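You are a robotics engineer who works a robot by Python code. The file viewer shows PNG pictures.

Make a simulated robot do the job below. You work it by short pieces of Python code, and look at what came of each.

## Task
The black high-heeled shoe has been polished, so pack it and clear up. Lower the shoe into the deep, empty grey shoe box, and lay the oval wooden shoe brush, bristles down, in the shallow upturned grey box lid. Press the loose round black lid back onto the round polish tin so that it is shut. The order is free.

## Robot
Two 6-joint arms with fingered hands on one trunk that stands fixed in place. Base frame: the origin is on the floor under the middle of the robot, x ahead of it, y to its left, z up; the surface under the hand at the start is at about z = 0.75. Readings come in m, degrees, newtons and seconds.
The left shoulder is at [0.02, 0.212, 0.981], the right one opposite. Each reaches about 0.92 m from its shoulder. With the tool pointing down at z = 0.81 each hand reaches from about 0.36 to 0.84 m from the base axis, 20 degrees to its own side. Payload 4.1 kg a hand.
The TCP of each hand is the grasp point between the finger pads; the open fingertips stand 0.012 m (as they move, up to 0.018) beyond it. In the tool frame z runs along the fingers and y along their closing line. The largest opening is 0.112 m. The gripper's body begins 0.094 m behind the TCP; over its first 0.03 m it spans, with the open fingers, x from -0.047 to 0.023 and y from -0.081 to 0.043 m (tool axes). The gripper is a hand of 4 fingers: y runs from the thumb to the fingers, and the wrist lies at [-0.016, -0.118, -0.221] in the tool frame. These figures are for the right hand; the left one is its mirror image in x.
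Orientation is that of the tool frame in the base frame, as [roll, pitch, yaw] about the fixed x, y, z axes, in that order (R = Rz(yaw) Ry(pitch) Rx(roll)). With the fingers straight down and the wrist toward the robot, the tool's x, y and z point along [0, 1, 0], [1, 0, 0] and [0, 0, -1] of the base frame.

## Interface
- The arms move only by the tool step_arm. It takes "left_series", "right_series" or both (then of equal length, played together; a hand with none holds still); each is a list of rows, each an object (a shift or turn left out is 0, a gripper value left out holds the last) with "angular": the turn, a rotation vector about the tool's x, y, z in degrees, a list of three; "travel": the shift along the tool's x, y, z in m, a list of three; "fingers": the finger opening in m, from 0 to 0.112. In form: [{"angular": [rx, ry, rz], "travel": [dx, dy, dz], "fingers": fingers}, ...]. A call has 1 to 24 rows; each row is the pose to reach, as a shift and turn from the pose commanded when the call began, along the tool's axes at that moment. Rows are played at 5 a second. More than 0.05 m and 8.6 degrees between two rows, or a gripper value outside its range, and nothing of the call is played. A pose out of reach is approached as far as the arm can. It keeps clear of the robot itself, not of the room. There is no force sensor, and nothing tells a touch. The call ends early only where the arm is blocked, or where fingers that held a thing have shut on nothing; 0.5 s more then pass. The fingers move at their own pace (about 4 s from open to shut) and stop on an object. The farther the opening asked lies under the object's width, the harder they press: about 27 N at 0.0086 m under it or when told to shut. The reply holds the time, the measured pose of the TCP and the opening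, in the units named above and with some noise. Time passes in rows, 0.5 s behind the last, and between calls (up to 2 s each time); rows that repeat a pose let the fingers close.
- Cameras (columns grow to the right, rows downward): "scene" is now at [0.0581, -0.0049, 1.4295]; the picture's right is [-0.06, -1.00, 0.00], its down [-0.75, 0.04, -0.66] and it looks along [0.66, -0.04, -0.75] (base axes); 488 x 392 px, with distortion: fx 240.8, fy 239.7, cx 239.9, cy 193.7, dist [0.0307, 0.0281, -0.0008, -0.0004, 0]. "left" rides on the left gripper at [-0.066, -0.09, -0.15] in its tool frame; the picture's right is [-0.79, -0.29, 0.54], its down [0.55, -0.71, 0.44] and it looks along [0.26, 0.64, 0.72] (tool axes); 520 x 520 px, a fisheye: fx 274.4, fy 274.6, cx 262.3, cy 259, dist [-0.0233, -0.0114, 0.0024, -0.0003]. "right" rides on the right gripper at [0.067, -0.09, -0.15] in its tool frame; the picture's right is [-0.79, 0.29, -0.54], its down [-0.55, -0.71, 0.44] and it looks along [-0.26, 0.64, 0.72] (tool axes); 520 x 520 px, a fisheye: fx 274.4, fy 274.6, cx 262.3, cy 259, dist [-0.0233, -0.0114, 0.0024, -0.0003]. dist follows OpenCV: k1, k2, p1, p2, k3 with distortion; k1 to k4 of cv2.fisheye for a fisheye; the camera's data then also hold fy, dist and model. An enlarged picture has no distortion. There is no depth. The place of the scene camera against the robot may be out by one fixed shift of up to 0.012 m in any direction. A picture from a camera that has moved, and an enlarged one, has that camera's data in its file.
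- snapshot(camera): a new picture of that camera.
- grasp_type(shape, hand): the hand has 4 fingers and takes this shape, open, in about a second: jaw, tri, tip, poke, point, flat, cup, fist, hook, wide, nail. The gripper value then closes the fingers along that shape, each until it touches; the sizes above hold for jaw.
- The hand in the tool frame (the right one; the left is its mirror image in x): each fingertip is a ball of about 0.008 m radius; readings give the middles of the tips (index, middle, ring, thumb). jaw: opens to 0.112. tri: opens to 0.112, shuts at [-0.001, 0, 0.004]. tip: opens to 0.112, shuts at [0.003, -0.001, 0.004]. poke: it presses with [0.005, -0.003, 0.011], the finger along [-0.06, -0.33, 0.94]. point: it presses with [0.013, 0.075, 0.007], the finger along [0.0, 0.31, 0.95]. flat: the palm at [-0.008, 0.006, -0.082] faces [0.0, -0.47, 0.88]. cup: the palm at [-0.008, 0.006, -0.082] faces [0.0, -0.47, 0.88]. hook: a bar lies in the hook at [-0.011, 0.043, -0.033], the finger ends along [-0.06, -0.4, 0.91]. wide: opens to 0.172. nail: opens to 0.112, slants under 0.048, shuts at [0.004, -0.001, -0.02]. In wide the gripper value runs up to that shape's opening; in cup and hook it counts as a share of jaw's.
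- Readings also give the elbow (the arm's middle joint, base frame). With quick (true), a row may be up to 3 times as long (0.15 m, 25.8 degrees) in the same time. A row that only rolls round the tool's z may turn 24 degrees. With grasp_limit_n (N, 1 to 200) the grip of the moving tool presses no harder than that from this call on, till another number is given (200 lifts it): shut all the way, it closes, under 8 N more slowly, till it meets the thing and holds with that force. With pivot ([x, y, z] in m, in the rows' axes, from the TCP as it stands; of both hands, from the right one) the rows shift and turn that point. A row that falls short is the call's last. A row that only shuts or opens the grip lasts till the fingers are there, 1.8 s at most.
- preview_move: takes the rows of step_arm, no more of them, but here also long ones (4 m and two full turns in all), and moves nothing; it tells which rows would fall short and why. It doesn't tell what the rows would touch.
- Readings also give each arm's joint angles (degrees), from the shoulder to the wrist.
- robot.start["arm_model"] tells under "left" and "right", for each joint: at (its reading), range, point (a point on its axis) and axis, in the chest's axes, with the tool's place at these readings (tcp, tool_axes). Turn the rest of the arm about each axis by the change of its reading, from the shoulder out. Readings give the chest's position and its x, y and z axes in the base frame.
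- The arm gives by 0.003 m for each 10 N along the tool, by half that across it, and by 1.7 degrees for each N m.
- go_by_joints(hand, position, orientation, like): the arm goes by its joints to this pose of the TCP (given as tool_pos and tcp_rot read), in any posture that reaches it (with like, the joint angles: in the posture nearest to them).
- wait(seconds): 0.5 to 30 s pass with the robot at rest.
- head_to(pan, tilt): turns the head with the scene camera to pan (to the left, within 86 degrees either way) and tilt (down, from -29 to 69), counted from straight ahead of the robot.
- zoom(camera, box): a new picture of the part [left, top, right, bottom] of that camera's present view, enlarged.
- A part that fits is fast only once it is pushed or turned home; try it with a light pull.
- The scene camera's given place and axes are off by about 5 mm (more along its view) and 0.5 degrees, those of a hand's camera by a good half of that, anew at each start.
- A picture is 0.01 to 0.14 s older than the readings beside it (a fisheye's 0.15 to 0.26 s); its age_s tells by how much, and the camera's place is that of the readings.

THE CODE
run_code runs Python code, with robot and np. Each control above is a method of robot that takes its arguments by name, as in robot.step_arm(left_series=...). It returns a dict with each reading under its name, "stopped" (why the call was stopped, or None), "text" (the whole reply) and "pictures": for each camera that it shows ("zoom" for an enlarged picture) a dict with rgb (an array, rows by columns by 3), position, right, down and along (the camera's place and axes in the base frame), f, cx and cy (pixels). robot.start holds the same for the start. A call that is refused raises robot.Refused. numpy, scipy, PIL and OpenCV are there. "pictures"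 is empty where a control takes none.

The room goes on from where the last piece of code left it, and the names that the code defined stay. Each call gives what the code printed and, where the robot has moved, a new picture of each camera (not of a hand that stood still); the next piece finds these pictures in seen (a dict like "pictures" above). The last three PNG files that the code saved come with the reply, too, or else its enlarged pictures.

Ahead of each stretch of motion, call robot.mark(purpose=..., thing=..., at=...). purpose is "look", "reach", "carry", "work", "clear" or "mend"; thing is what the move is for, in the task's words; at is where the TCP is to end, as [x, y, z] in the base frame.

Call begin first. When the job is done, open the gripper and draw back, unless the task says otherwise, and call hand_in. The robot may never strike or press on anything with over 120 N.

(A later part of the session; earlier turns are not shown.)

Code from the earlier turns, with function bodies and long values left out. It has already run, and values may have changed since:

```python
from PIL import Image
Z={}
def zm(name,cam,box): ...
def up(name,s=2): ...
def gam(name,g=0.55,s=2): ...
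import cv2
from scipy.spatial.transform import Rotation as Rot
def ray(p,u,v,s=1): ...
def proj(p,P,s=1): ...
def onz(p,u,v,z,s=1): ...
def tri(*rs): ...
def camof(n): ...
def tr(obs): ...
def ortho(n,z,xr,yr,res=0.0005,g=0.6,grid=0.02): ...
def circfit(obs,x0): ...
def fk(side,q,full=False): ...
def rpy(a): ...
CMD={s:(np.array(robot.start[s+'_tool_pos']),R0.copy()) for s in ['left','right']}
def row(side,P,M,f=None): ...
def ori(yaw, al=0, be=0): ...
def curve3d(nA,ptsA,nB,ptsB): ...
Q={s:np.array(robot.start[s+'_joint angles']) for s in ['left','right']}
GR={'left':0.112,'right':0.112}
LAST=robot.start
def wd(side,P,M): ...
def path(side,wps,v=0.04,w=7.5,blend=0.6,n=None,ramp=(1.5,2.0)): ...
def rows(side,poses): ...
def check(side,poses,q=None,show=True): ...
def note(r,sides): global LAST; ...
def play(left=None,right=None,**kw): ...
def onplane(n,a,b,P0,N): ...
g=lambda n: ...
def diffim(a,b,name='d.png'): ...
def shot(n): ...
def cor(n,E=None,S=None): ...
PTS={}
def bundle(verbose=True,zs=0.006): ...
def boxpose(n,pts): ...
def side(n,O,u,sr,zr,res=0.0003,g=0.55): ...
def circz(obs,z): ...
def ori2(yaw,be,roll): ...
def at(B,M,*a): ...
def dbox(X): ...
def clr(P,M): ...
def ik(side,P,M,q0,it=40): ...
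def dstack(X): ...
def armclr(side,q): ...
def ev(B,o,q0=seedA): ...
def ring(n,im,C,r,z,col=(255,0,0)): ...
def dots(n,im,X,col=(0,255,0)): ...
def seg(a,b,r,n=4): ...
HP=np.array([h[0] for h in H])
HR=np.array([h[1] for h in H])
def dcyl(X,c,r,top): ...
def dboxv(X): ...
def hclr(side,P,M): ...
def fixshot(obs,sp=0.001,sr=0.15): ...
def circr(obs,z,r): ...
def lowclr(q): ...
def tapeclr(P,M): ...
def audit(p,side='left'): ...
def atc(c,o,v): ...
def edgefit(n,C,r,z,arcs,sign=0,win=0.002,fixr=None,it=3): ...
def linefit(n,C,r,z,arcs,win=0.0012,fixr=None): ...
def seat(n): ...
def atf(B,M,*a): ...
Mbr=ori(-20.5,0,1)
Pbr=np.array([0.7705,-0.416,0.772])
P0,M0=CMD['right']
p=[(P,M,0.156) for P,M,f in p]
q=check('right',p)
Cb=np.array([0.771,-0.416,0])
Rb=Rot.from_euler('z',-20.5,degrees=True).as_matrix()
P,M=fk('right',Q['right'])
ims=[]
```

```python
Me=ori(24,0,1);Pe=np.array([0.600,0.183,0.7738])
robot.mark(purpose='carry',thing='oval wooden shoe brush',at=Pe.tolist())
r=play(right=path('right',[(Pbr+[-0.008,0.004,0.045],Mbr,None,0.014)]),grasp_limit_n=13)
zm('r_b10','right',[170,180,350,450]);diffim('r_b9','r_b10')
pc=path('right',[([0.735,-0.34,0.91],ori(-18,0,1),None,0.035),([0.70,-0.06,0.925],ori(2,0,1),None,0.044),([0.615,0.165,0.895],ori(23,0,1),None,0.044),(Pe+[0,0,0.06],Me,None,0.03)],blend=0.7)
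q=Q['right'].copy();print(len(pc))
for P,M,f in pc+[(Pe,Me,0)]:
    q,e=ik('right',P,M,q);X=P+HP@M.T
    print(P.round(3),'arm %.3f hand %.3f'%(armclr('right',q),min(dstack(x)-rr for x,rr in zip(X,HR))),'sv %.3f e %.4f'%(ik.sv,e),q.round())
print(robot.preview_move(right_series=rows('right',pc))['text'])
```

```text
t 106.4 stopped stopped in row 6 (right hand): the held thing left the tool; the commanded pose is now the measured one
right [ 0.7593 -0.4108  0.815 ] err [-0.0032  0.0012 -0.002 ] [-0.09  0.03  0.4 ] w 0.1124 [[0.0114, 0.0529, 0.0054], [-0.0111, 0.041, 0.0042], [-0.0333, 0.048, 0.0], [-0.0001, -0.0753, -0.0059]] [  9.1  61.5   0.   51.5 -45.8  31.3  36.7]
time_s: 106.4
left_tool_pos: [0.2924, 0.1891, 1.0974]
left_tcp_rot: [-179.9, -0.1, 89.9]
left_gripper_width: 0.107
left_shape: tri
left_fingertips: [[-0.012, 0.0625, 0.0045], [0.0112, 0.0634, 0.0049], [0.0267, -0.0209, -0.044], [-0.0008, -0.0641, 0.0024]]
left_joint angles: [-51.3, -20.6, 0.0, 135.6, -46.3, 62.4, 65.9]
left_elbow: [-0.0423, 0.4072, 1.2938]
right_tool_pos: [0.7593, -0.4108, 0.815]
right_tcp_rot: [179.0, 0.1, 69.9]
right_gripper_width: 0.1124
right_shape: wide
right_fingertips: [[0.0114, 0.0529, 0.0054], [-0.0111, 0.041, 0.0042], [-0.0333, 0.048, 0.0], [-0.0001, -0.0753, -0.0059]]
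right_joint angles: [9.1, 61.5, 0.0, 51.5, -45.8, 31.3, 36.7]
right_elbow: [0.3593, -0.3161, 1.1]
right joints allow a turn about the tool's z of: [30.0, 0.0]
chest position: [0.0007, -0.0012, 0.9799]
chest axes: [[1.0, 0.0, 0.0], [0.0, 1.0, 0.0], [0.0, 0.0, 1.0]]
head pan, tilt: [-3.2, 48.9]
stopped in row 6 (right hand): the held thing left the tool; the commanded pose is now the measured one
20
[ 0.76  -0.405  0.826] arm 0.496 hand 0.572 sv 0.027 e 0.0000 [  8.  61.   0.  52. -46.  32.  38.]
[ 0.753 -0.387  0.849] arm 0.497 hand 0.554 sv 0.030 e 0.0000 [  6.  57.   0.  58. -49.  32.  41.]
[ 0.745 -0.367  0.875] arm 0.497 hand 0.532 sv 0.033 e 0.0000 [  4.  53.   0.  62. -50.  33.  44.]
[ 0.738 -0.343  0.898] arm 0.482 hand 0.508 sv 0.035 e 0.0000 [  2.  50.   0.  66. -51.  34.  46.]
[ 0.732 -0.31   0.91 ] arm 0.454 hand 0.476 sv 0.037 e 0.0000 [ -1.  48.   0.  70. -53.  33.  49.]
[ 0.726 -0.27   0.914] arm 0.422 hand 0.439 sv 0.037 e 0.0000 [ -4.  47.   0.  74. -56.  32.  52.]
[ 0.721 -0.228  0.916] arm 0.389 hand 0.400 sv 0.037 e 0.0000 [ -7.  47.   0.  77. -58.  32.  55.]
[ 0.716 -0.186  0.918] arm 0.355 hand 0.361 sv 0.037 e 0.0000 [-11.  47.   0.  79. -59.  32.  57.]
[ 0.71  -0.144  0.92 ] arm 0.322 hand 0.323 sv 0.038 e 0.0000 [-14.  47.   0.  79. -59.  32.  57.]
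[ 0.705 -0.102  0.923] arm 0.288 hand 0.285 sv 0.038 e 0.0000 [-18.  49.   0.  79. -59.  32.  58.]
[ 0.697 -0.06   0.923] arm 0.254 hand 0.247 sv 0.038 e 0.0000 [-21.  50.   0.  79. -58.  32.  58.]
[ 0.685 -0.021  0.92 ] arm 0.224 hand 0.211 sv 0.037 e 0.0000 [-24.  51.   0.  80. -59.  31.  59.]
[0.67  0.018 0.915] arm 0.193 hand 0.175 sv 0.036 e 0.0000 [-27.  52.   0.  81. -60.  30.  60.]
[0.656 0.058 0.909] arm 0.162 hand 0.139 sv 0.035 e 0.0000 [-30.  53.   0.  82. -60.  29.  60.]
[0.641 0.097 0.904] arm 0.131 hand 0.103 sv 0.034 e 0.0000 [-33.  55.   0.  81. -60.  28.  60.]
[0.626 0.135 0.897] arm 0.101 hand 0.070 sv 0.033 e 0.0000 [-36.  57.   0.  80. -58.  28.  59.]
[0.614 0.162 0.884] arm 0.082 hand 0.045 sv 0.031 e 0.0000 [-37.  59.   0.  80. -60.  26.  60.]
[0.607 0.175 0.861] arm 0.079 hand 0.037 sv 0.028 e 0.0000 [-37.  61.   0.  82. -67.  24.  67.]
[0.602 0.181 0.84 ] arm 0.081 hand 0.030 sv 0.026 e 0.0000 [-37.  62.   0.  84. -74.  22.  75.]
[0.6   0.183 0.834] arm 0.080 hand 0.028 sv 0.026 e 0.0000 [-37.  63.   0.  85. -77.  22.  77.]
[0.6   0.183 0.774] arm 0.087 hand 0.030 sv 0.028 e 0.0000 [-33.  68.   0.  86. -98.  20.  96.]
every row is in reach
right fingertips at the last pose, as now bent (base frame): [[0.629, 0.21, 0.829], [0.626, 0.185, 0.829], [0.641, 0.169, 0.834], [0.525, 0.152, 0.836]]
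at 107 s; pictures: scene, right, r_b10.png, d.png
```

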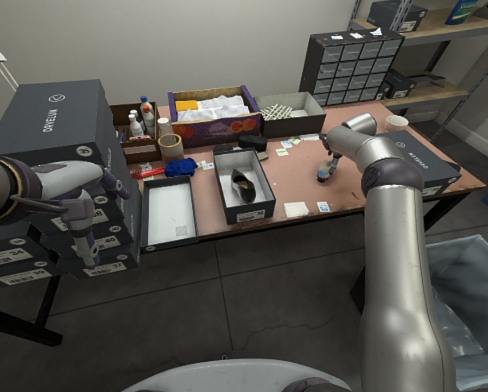

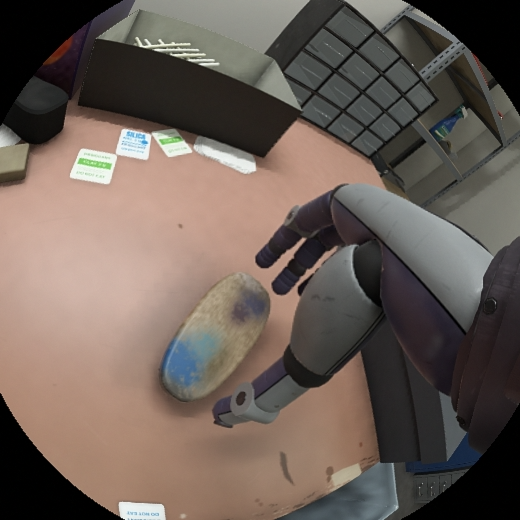

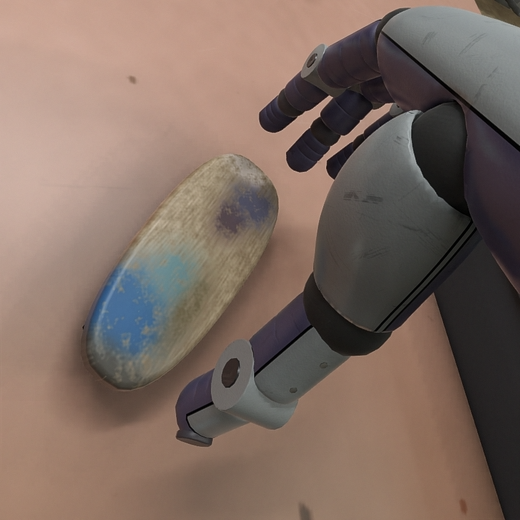

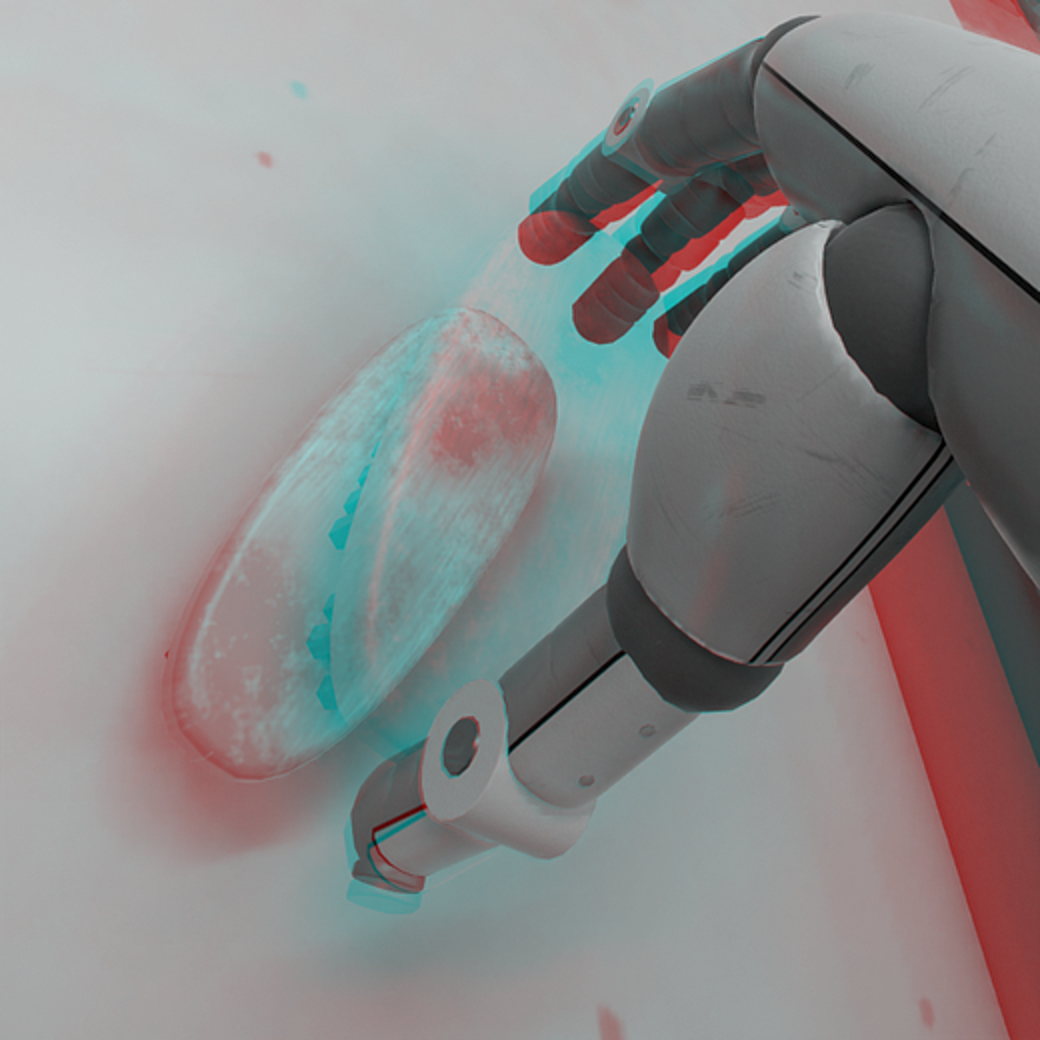

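```python
P,M=fk('right',Q['right'])
CMD['right']=((P+np.array(LAST['right_tool_pos']))/2,Rot.from_matrix([M,rpy(LAST['right_tcp_rot'])]).mean().as_matrix())
zm('s_b10','scene',[300,148,347,194])
fixshot([('r_b10',265,159,PTS['T_spot2'])])
Image.fromarray(np.hstack([ortho(n,0.778,(0.66,0.84),(-0.47,-0.32),0.0003,grid=0.01) for n in ['r_b10','s_b10']])).save('o2.png')
robot.mark(purpose='mend',thing='oval wooden shoe brush',at=[0.745,-0.395,0.778])
r=robot.grasp_type(shape='tri',hand='right');note(r,['right']);GR['right']=0.112
```

```text
shot [0.0005 0.0006 0.0002] [-0.0645  0.0607 -0.0124] 0.6160047676305029
t 110.3 stopped None
right [ 0.7593 -0.4109  0.815 ] err [-0.0004  0.0002 -0.0008] [-0.02  0.01 -0.09] w 0.1106 [[0.0118, 0.0593, 0.0043], [-0.0106, 0.0621, 0.005], [-0.0268, -0.0211, -0.04], [0.0005, -0.0656, 0.0027]] [  9.1  61.5   0.   51.5 -45.8  31.3  36.8]
at 110 s; pictures: scene, right, s_b10.png, o2.png
```

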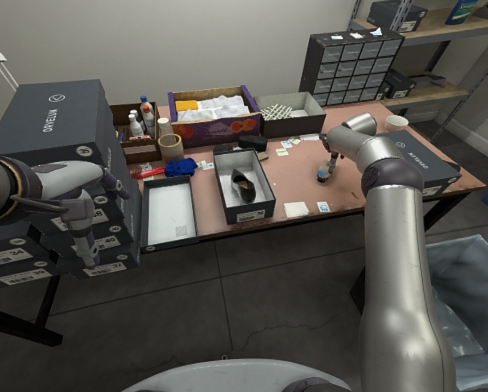

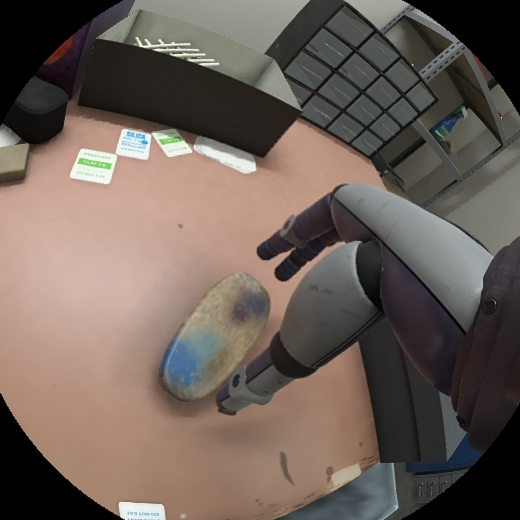

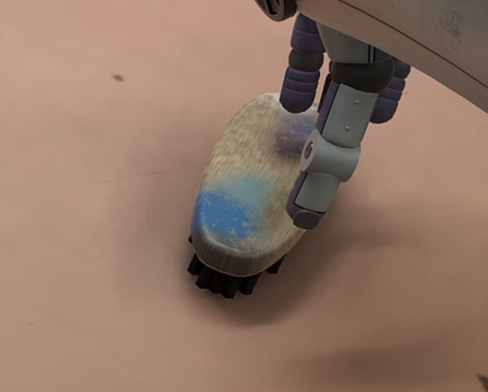

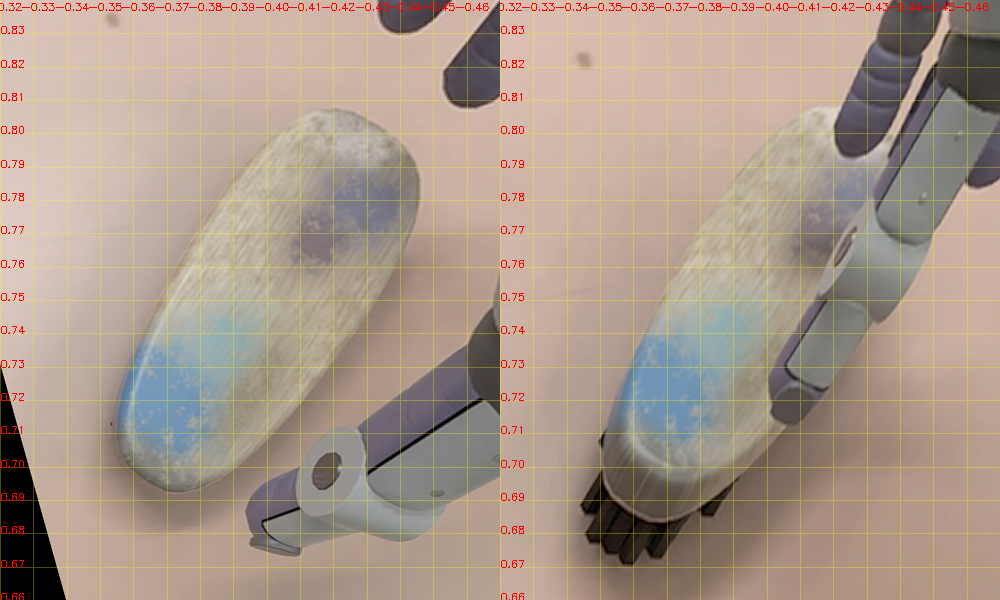

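```python
print(CMD, GR, Q)
r=robot.snapshot(camera='scene'); 
from PIL import Image
Image.fromarray(r['pictures']['scene']['rgb']).resize((976,784)).save('s_now.png')
r=robot.snapshot(camera='right'); 
Image.fromarray(r['pictures']['right']['rgb']).resize((1040,1040)).save('r_now.png')
```

```text
{'left': (array([0.29, 0.19, 1.1 ]), array([[ 0.,  1.,  0.],
       [ 1.,  0.,  0.],
       [ 0.,  0., -1.]])), 'right': (array([ 0.7597, -0.4111,  0.8158]), array([[ 0.3439,  0.9389,  0.016 ],
       [ 0.939 , -0.3438, -0.0072],
       [-0.0013,  0.0176, -0.9998]]))} {'left': 0.112, 'right': 0.112} {'left': array([-51.3, -20.6,   0. , 135.6, -46.3,  62.4,  65.9]), 'right': array([  9.1,  61.5,   0. ,  51.5, -45.8,  31.3,  36.8])}
at 110 s; pictures: s_now.png, r_now.png
```

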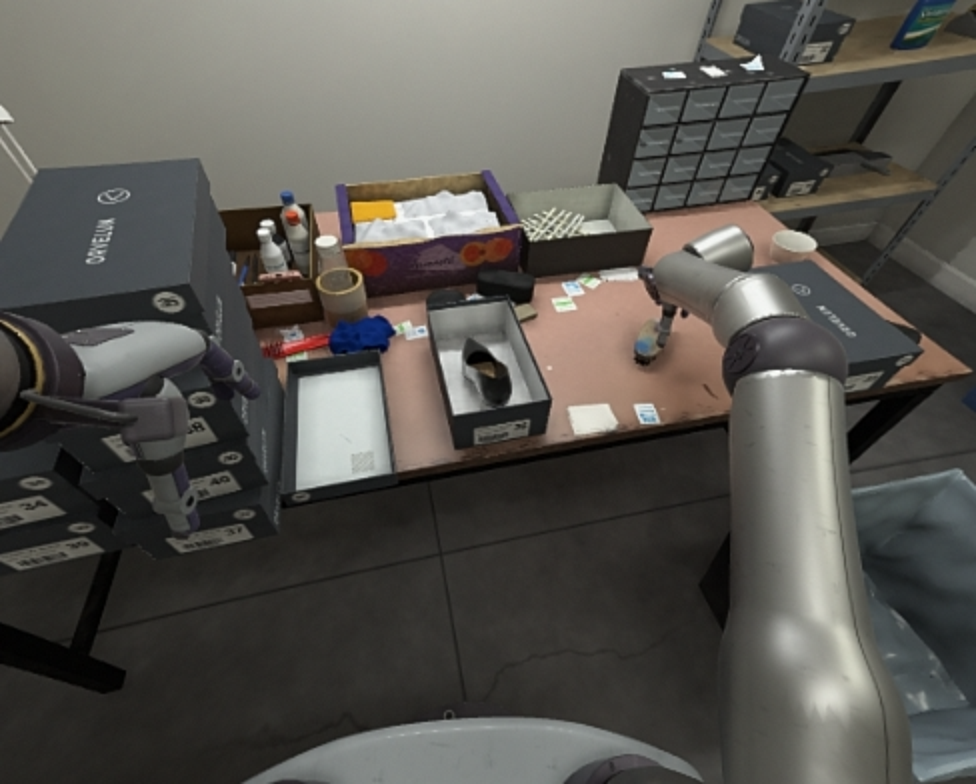

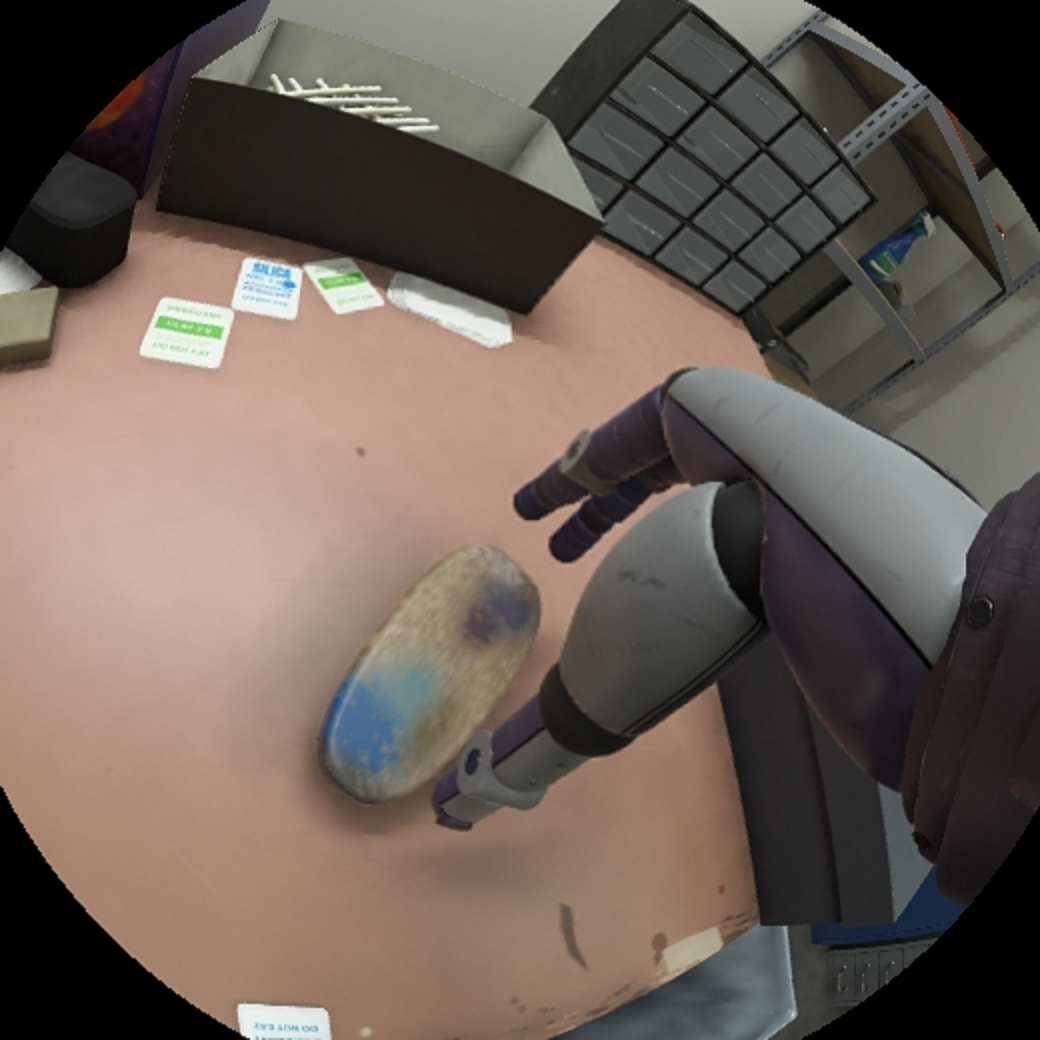

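```python
zm('rZ1','right',[130,240,310,420])
im=ortho('rZ1',0.780,(0.67,0.83),(-0.48,-0.32),0.0002,grid=0.02)
Image.fromarray(im).save('o1.png')
print(list(Z.keys())[-12:])
C=np.array([0.750,-0.4005,0.778])
for yaw in [45,50,55,59]:
    for al in [-10,-15,-20,-25,-30]:
        M=ori(yaw,al,0)
        q0=np.array([9.1,61.5,0,51.5,30,31.3,36.8])
        q,e=ik('right',C,M,q0,it=200)
        print(yaw,al,'wd %.3f'%wd('right',C,M),q.round(0),'%.4f'%e,'%.3f'%ik.sv)
print([j['range'] for j in robot.start['arm_model']['right']['joints']] if 'joints' in robot.start['arm_model']['right'] else robot.start['arm_model']['right'])
print(LAST['text'])
```

```text
['r_b6', 's_b6', 'r_b7', 's_b7', 'r_b8', 'l_b8', 's_b8', 'r_b9', 'l_b9', 'r_b10', 's_b10', 'rZ1']
45 -10 wd 0.681 [ 15.  78.   0.   6.  10.  66. -70.] 0.0191 0.000
45 -15 wd 0.663 [ 14.  78.   0.   7.   9.  62. -73.] 0.0045 0.002
45 -20 wd 0.646 [ 14.  67.   0.  34.   9.  42. -77.] 0.0000 0.037
45 -25 wd 0.629 [ 13.  62.   0.  46.   9.  30. -80.] 0.0000 0.055
45 -30 wd 0.613 [ 13.  60.   0.  55.   9.  21. -83.] 0.0000 0.047
50 -10 wd 0.690 [ 16.  77.   0.   6.  12.  69. -72.] 0.0360 0.002
50 -15 wd 0.672 [ 15.  77.   0.   7.  11.  64. -78.] 0.0132 0.004
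50 -20 wd 0.654 [ 15.  82.   0.  -4.  10.  66. -79.] 0.0000 -0.025
50 -25 wd 0.636 [ 14.  64.   0.  40.  13.  37. -88.] 0.0000 0.048
50 -30 wd 0.619 [ 14.  61.   0.  50.  16.  27. -93.] 0.0000 0.059
55 -10 wd 0.700 [ 16.  77.   0.   7.  14.  72. -72.] 0.0582 0.003
55 -15 wd 0.681 [ 16.  77.   0.   8.  13.  67. -82.] 0.0233 0.005
55 -20 wd 0.662 [ 15.  76.   0.  11.  14.  61. -87.] 0.0042 -0.007
55 -25 wd 0.644 [ 15.  66.   0.  33.  16.  44. -94.] 0.0000 0.039
55 -30 wd 0.627 [  15.   62.    0.   45.   19.   34. -100.] 0.0000 0.055
59 -10 wd 0.707 [ 16.  77.   0.   7.  16.  73. -71.] 0.0798 0.004
59 -15 wd 0.688 [ 16.  76.   0.   8.  15.  69. -85.] 0.0320 0.006
59 -20 wd 0.670 [ 16.  75.   0.  11.  15.  64. -91.] 0.0117 -0.006
59 -25 wd 0.651 [ 16.  84.   0.  -7.  14.  69. -91.] 0.0000 -0.029
59 -30 wd 0.634 [  16.   64.    0.   40.   21.   39. -105.] 0.0000 0.050
{'at': [-19.08, 13.93, 0.0, 104.02, -46.06, 39.15, 43.04], 'range': [[-129.0, 129.0], [-84.0, 118.0], [0.0, 0.0], [2.0, 147.0], [-164.0, 164.0], [-115.0, 115.0], [-172.0, 172.0]], 'point': [[0.02, -0.1566, -0.1514], [0.02, -0.2119, 0.0], [0.0454, -0.2408, 0.1048], [0.138, -0.2945, 0.3452], [0.2291, -0.2614, 0.3465], [0.4227, -0.2247, 0.3071], [0.4648, -0.2246, 0.2512]], 'axis': [[0.0, 0.3429, -0.9394], [-0.3269, 0.8878, 0.3241], [0.0, 0.0, 0.0], [-0.3269, 0.8878, 0.3241], [0.8349, 0.4319, -0.3413], [-0.5458, 0.7305, -0.4105], [0.6019, 0.001, -0.7986]], 'slides': [False, False, False, False, False, False, False], 'tcp': [0.5409, -0.2079, 0.0857], 'tool_axes': [[-0.001, 1.0, 0.0005], [1.0, 0.001, 0.0002], [0.0002, 0.0005, -1.0]]}
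time_s: 110.3
left_tool_pos: [0.2924, 0.1891, 1.0974]
left_tcp_rot: [-179.9, -0.1, 89.9]
left_gripper_width: 0.107
left_shape: tri
left_fingertips: [[-0.012, 0.0625, 0.0045], [0.0112, 0.0634, 0.0049], [0.0267, -0.0209, -0.044], [-0.0008, -0.0641, 0.0024]]
left_joint angles: [-51.3, -20.6, 0.0, 135.6, -46.3, 62.4, 65.9]
left_elbow: [-0.0423, 0.4072, 1.2938]
right_tool_pos: [0.7593, -0.4109, 0.815]
right_tcp_rot: [179.0, 0.1, 69.8]
right_gripper_width: 0.1106
right_shape: tri
right_fingertips: [[0.0118, 0.0593, 0.0043], [-0.0106, 0.0621, 0.005], [-0.0268, -0.0211, -0.04], [0.0005, -0.0656, 0.0027]]
right_joint angles: [9.1, 61.5, 0.0, 51.5, -45.8, 31.3, 36.8]
right_elbow: [0.3593, -0.3161, 1.1]
chest position: [0.0007, -0.0012, 0.9799]
chest axes: [[1.0, 0.0, 0.0], [0.0, 1.0, 0.0], [0.0, 0.0, 1.0]]
head pan, tilt: [-3.2, 48.9]
at 110 s; pictures: rZ1.png, o1.png
```

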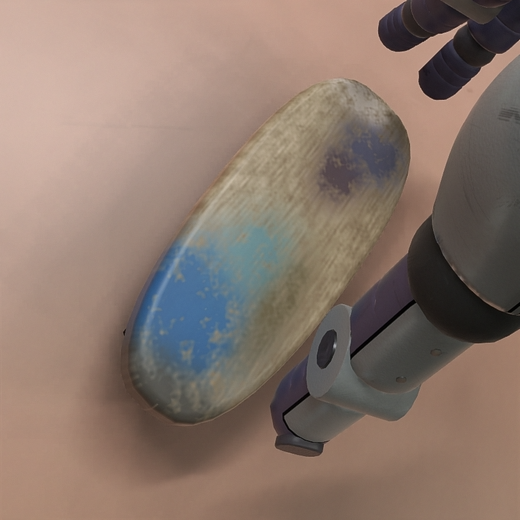

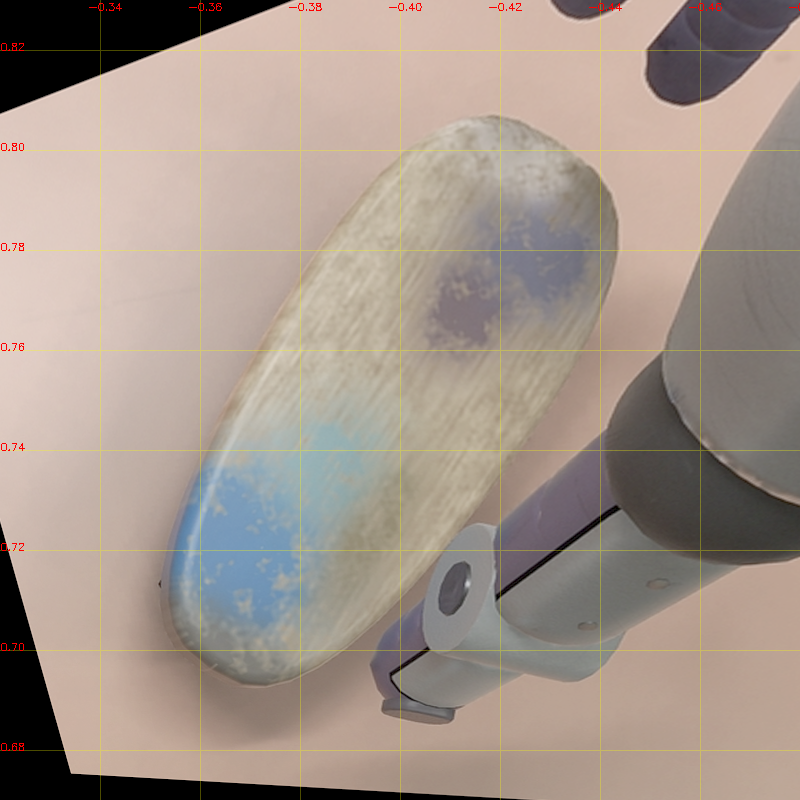

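```python
Cb=np.array([0.750,-0.3995,0.7765])
def mk(yaw,al):
    Mg=ori(yaw,al,0)
    off=Mg@np.array([-0.0005,0,0.0035]); off[2]=0
    Pg=Cb-off
    ps=path('right',[(np.array([0.757,-0.406,0.818]),ori(18,al*0.4,0.5)),(Pg+[0,0,0.034],ori(yaw-6,al+1.5,0)),(Pg,Mg,None,0.012)],blend=0.8)
    ps=[(P,M,0.086) for P,M,f in ps]
    return Pg,Mg,ps
for yaw,al in [(56,-24),(56,-25),(56,-26),(56,-27),(54,-24),(54,-25)]:
    Pg,Mg,ps=mk(yaw,al)
    pv=robot.preview_move(right_series=rows('right',ps))
    q=check('right',ps,show=False)
    print(yaw,al,len(ps),q.round(0),pv['text'][:300].replace('\n',' | '))
Pg,Mg,ps=mk(56,-26); check('right',ps)
```

```text
56 -24 15 [ 15.  68.   0.  31.  16.  47. -94.] every row is in reach | right fingertips at the last pose, as now bent (base frame): [[0.774, -0.344, 0.767], [0.793, -0.354, 0.777], [0.744, -0.421, 0.824], [0.713, -0.453, 0.775]]
56 -25 15 [ 15.  66.   0.  34.  17.  45. -95.] every row is in reach | right fingertips at the last pose, as now bent (base frame): [[0.774, -0.345, 0.767], [0.793, -0.354, 0.777], [0.743, -0.42, 0.824], [0.713, -0.453, 0.775]]
56 -26 15 [ 15.  65.   0.  36.  17.  42. -96.] every row is in reach | right fingertips at the last pose, as now bent (base frame): [[0.775, -0.345, 0.767], [0.793, -0.354, 0.777], [0.742, -0.42, 0.825], [0.713, -0.453, 0.775]]
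56 -27 15 [ 15.  64.   0.  39.  18.  40. -98.] every row is in reach | right fingertips at the last pose, as now bent (base frame): [[0.775, -0.345, 0.767], [0.793, -0.354, 0.777], [0.742, -0.419, 0.825], [0.713, -0.453, 0.775]]
54 -24 15 [ 15.  66.   0.  34.  15.  44. -92.] every row is in reach | right fingertips at the last pose, as now bent (base frame): [[0.776, -0.345, 0.767], [0.795, -0.355, 0.777], [0.743, -0.42, 0.824], [0.711, -0.451, 0.775]]
54 -25 15 [ 15.  65.   0.  37.  16.  42. -93.] every row is in reach | right fingertips at the last pose, as now bent (base frame): [[0.776, -0.345, 0.767], [0.795, -0.355, 0.777], [0.743, -0.42, 0.824], [0.711, -0.451, 0.775]]
[ 0.76  -0.411  0.816] f 0.086 wd 0.645 [  9.  61.   0.  52. -45.  30.  33.] 0.0000 elbow [ 0.36 -0.31  1.1 ]
[ 0.759 -0.41   0.816] f 0.086 wd 0.644 [  9.  61.   0.  51. -39.  30.  22.] 0.0000 elbow [ 0.36 -0.32  1.1 ]
[ 0.759 -0.409  0.817] f 0.086 wd 0.645 [ 10.  61.   0.  48. -32.  30.   8.] 0.0000 elbow [ 0.36 -0.32  1.1 ]
[ 0.758 -0.408  0.817] f 0.086 wd 0.646 [ 10.  62.   0.  45. -24.  32.  -6.] 0.0000 elbow [ 0.36 -0.32  1.09]
[ 0.758 -0.407  0.817] f 0.086 wd 0.648 [ 10.  63.   0.  41. -17.  35. -19.] 0.0000 elbow [ 0.36 -0.32  1.09]
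[ 0.757 -0.406  0.817] f 0.086 wd 0.649 [ 10.  64.   0.  38. -11.  37. -31.] 0.0000 elbow [ 0.36 -0.32  1.08]
[ 0.755 -0.405  0.817] f 0.086 wd 0.648 [ 11.  63.   0.  38.  -6.  38. -42.] 0.0000 elbow [ 0.36 -0.32  1.08]
[ 0.754 -0.403  0.815] f 0.086 wd 0.644 [ 11.  63.   0.  39.  -2.  37. -53.] 0.0000 elbow [ 0.36 -0.32  1.09]
[ 0.752 -0.402  0.814] f 0.086 wd 0.641 [ 12.  62.   0.  40.   3.  37. -64.] 0.0000 elbow [ 0.36 -0.33  1.09]
[ 0.75  -0.4    0.812] f 0.086 wd 0.639 [ 12.  61.   0.  40.   7.  38. -74.] 0.0000 elbow [ 0.36 -0.33  1.09]
[ 0.749 -0.399  0.807] f 0.086 wd 0.637 [ 13.  62.   0.  40.  11.  39. -83.] 0.0000 elbow [ 0.36 -0.33  1.09]
[ 0.748 -0.398  0.799] f 0.086 wd 0.638 [ 14.  63.   0.  39.  14.  40. -89.] 0.0000 elbow [ 0.36 -0.34  1.08]
[ 0.748 -0.398  0.788] f 0.086 wd 0.639 [ 14.  64.   0.  38.  16.  41. -93.] 0.0000 elbow [ 0.36 -0.34  1.07]
[ 0.748 -0.398  0.779] f 0.086 wd 0.640 [ 15.  65.   0.  37.  17.  42. -95.] 0.0000 elbow [ 0.36 -0.34  1.07]
[ 0.748 -0.398  0.776] f 0.086 wd 0.640 [ 15.  65.   0.  36.  17.  42. -96.] 0.0000 elbow [ 0.36 -0.34  1.06]
at 110 s; pictures: scene
```

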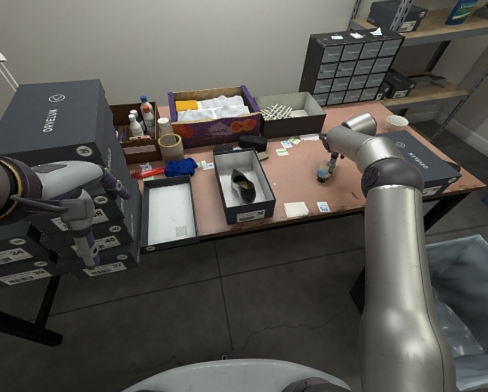

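```python
Cb=np.array([0.750,-0.3995,0.777])
Pg,Mg,ps=mk(56,-24)
robot.mark(purpose='reach',thing='oval wooden shoe brush',at=Pg.round(3).tolist())
r=play(right=ps,grasp_limit_n=16)
print(r['text'])
zm('r_c1','right',[150,200,330,380]); gam('r_c1',0.7)
zm('s_c1','scene',[295,145,355,200]); gam('s_c1',0.7)
```

```text
t 113.7 stopped None
right [ 0.7475 -0.3983  0.7776] err [-0.0009  0.0001  0.0006] [ 0.06  0.08 -0.  ] w 0.0856 [[0.0111, 0.0501, 0.0052], [-0.0103, 0.0506, 0.0037], [-0.027, -0.0222, -0.0454], [0.0001, -0.0518, 0.0032]] [ 15.2  67.5   0.   30.5  16.1  47.5 -93.4]
time_s: 113.7
left_tool_pos: [0.2924, 0.1891, 1.0974]
left_tcp_rot: [-179.9, -0.1, 89.9]
left_gripper_width: 0.107
left_shape: tri
left_fingertips: [[-0.012, 0.0625, 0.0045], [0.0112, 0.0634, 0.0049], [0.0267, -0.0209, -0.044], [-0.0008, -0.0641, 0.0024]]
left_joint angles: [-51.3, -20.6, 0.0, 135.6, -46.3, 62.4, 65.9]
left_elbow: [-0.0423, 0.4072, 1.2938]
right_tool_pos: [0.7475, -0.3983, 0.7776]
right_tcp_rot: [-180.0, 23.9, 146.0]
right_gripper_width: 0.0856
right_shape: tri
right_fingertips: [[0.0111, 0.0501, 0.0052], [-0.0103, 0.0506, 0.0037], [-0.027, -0.0222, -0.0454], [0.0001, -0.0518, 0.0032]]
right_joint angles: [15.2, 67.5, 0.0, 30.5, 16.1, 47.5, -93.4]
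right_elbow: [0.3629, -0.3368, 1.0516]
right joints allow a turn about the tool's z of: [30.0, 0.0]
chest position: [0.0007, -0.0012, 0.9799]
chest axes: [[1.0, 0.0, 0.0], [0.0, 1.0, 0.0], [0.0, 0.0, 1.0]]
head pan, tilt: [-3.2, 48.9]
at 114 s; pictures: scene, right, r_c1.png, s_c1.png
```

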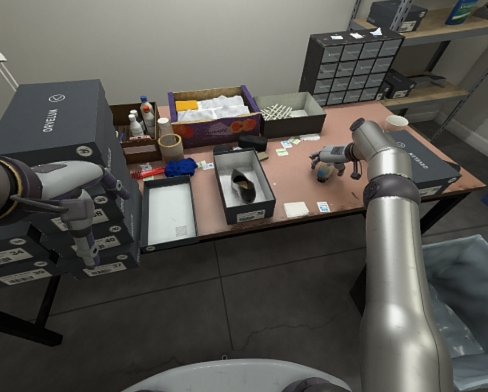

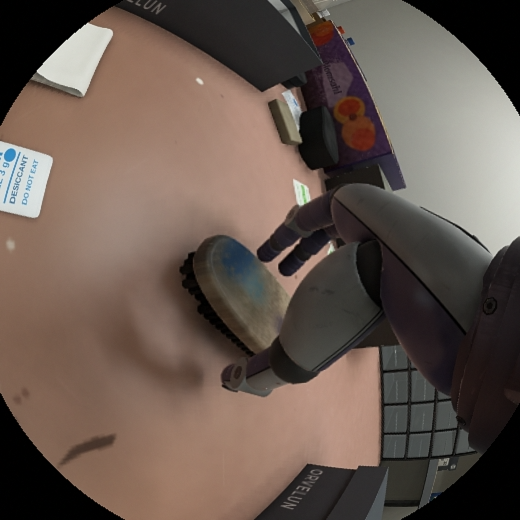

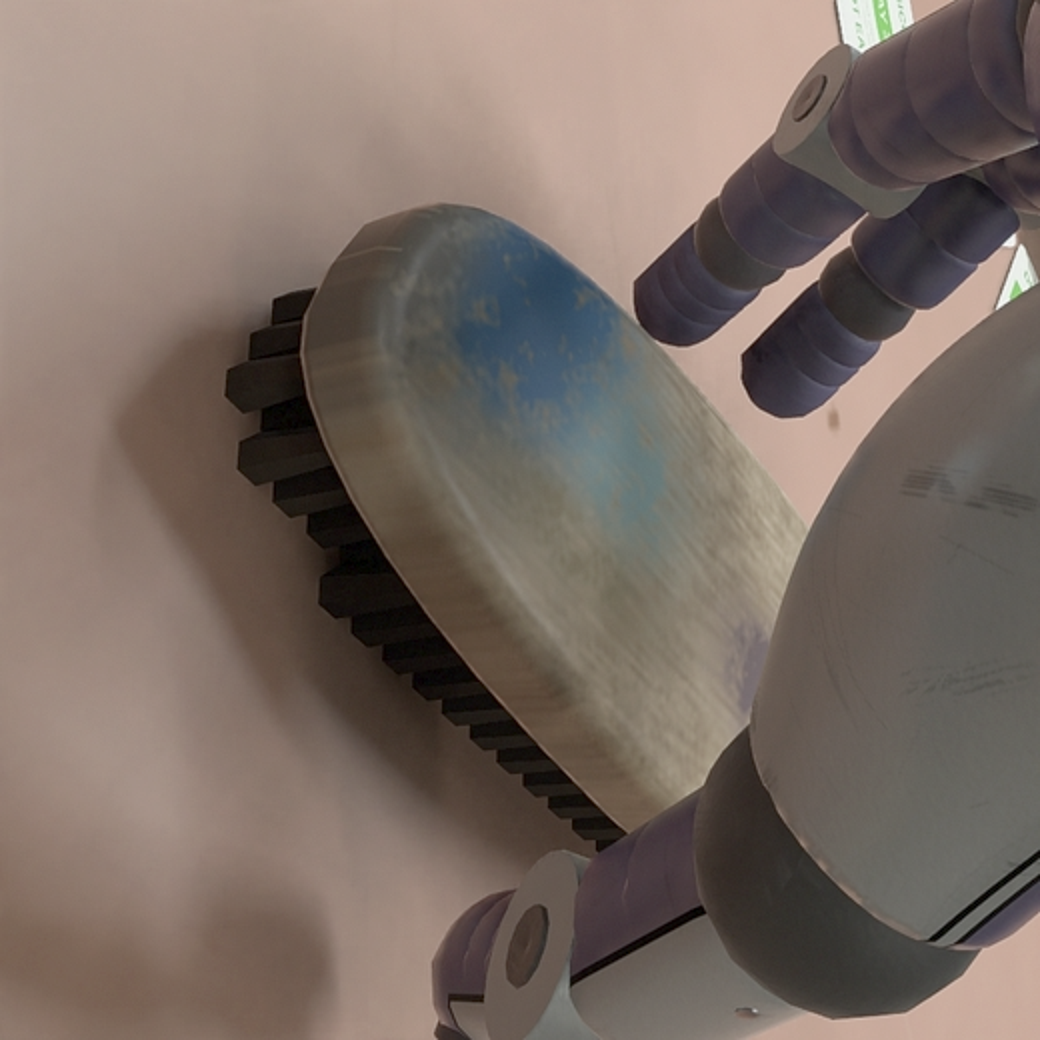

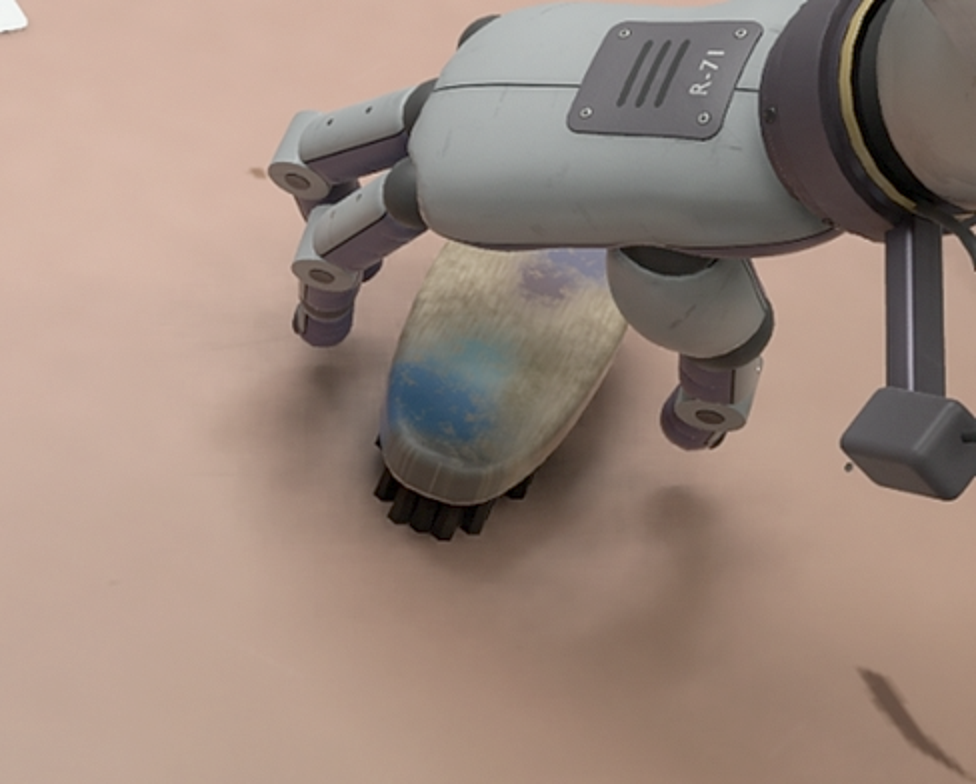

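```python
def brush_outline(c,hd,z,L=0.0625,W=0.0265,n=2.6):
    t=np.linspace(0,2*np.pi,120)
    a=L*np.sign(np.cos(t))*np.abs(np.cos(t))**(2/n); b=W*np.sign(np.sin(t))*np.abs(np.sin(t))**(2/n)
    c_,s_=np.cos(np.radians(hd)),np.sin(np.radians(hd))
    return np.stack([c[0]+a*c_-b*s_,c[1]+a*s_+b*c_,np.full(len(t),z)],1)
P,M=CMD['right']
cont=np.array([P+M@np.array(t) for t in [[0.0095,0.027,0.0045],[-0.0105,0.027,0.0045],[0,-0.027,0.003]]])
print(cont.round(4))
for n in ['r_c1','s_c1','rZ1']:
    a=(255*(Z[n]['rgb']/255.)**0.7).astype(np.uint8); a=cv2.resize(a,None,fx=2,fy=2,interpolation=cv2.INTER_CUBIC)
    for z,col in [(0.7486,(0,255,0)),(0.768,(255,255,0)),(0.780,(255,0,0))]:
        uv=proj(cor(n),brush_outline(Cb,-32,z))*2+0.5
        cv2.polylines(a,[uv.round().astype(np.int32)],True,col,1)
    for u in proj(cor(n),cont)*2+0.5: cv2.circle(a,tuple(int(x) for x in u),5,(0,255,255),-1)
    Image.fromarray(a).save('ov_'+n+'.png')
```

```text
[[ 0.7579 -0.3722  0.769 ]
 [ 0.773  -0.3825  0.7772]
 [ 0.7344 -0.4215  0.7743]]
at 114 s; pictures: ov_r_c1.png, ov_s_c1.png, ov_rZ1.png
```

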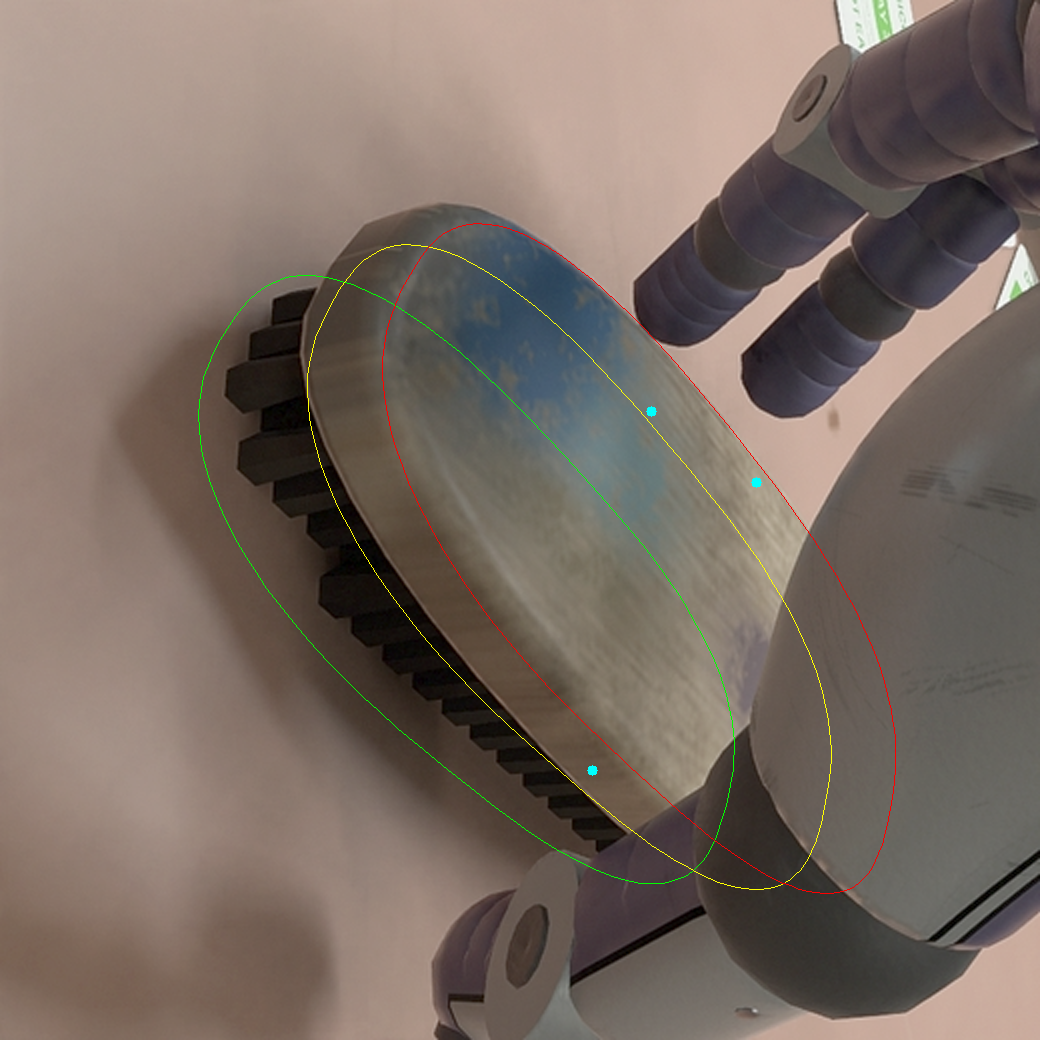

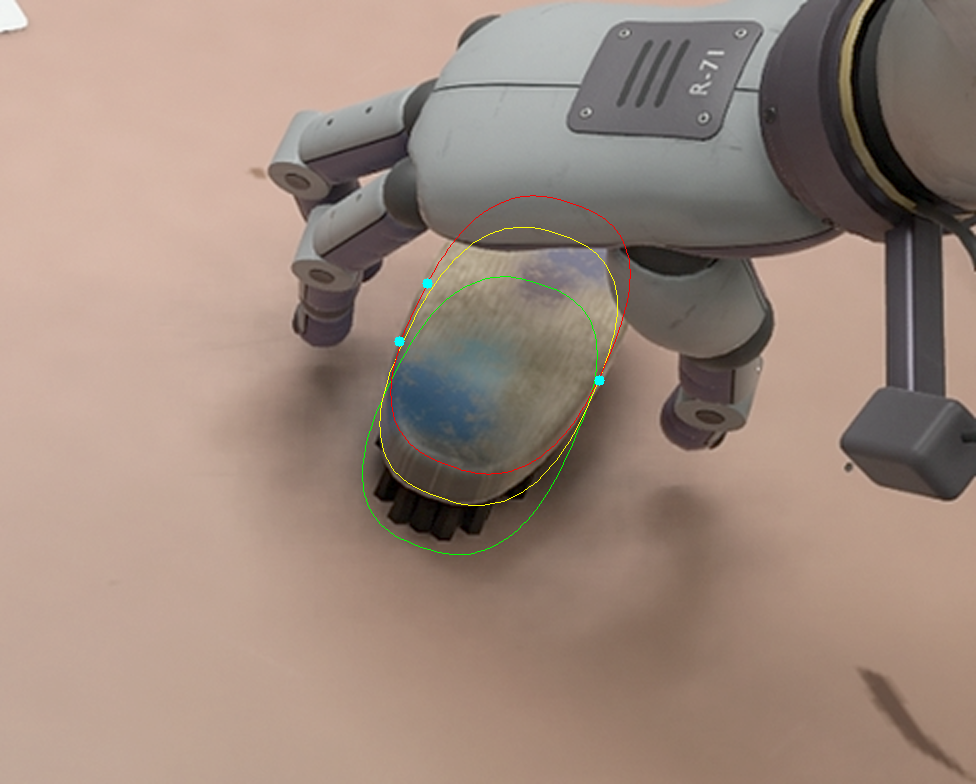

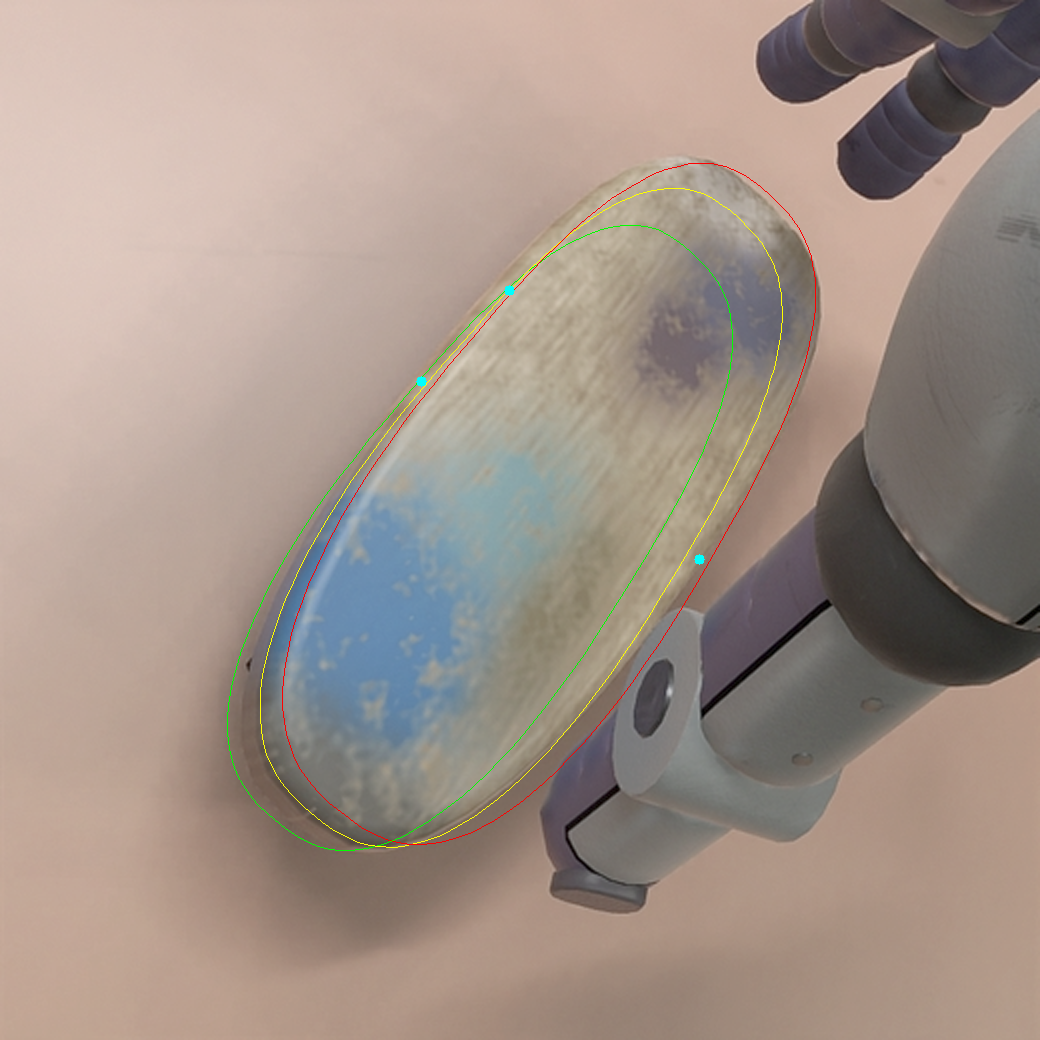

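```python
P,M=CMD['right']
r=play(right=[(P,M,0.0)],grasp_limit_n=16)
zm('r_c2','right',[150,200,330,380]); gam('r_c2',0.7)
zm('s_c2','scene',[295,145,355,200]); gam('s_c2',0.7)
```

```text
t 116.4 stopped None
right [ 0.7475 -0.3982  0.7773] err [-0.0009  0.0002  0.0003] [ 0.06  0.08 -0.1 ] w 0.0487 [[0.0089, 0.0309, 0.0042], [-0.0114, 0.0318, 0.0041], [-0.0277, -0.0236, -0.0554], [0.0003, -0.0338, 0.0029]] [ 15.2  67.5   0.   30.5  16.1  47.5 -93.3]
at 116 s; pictures: scene, right, r_c2.png, s_c2.png
```

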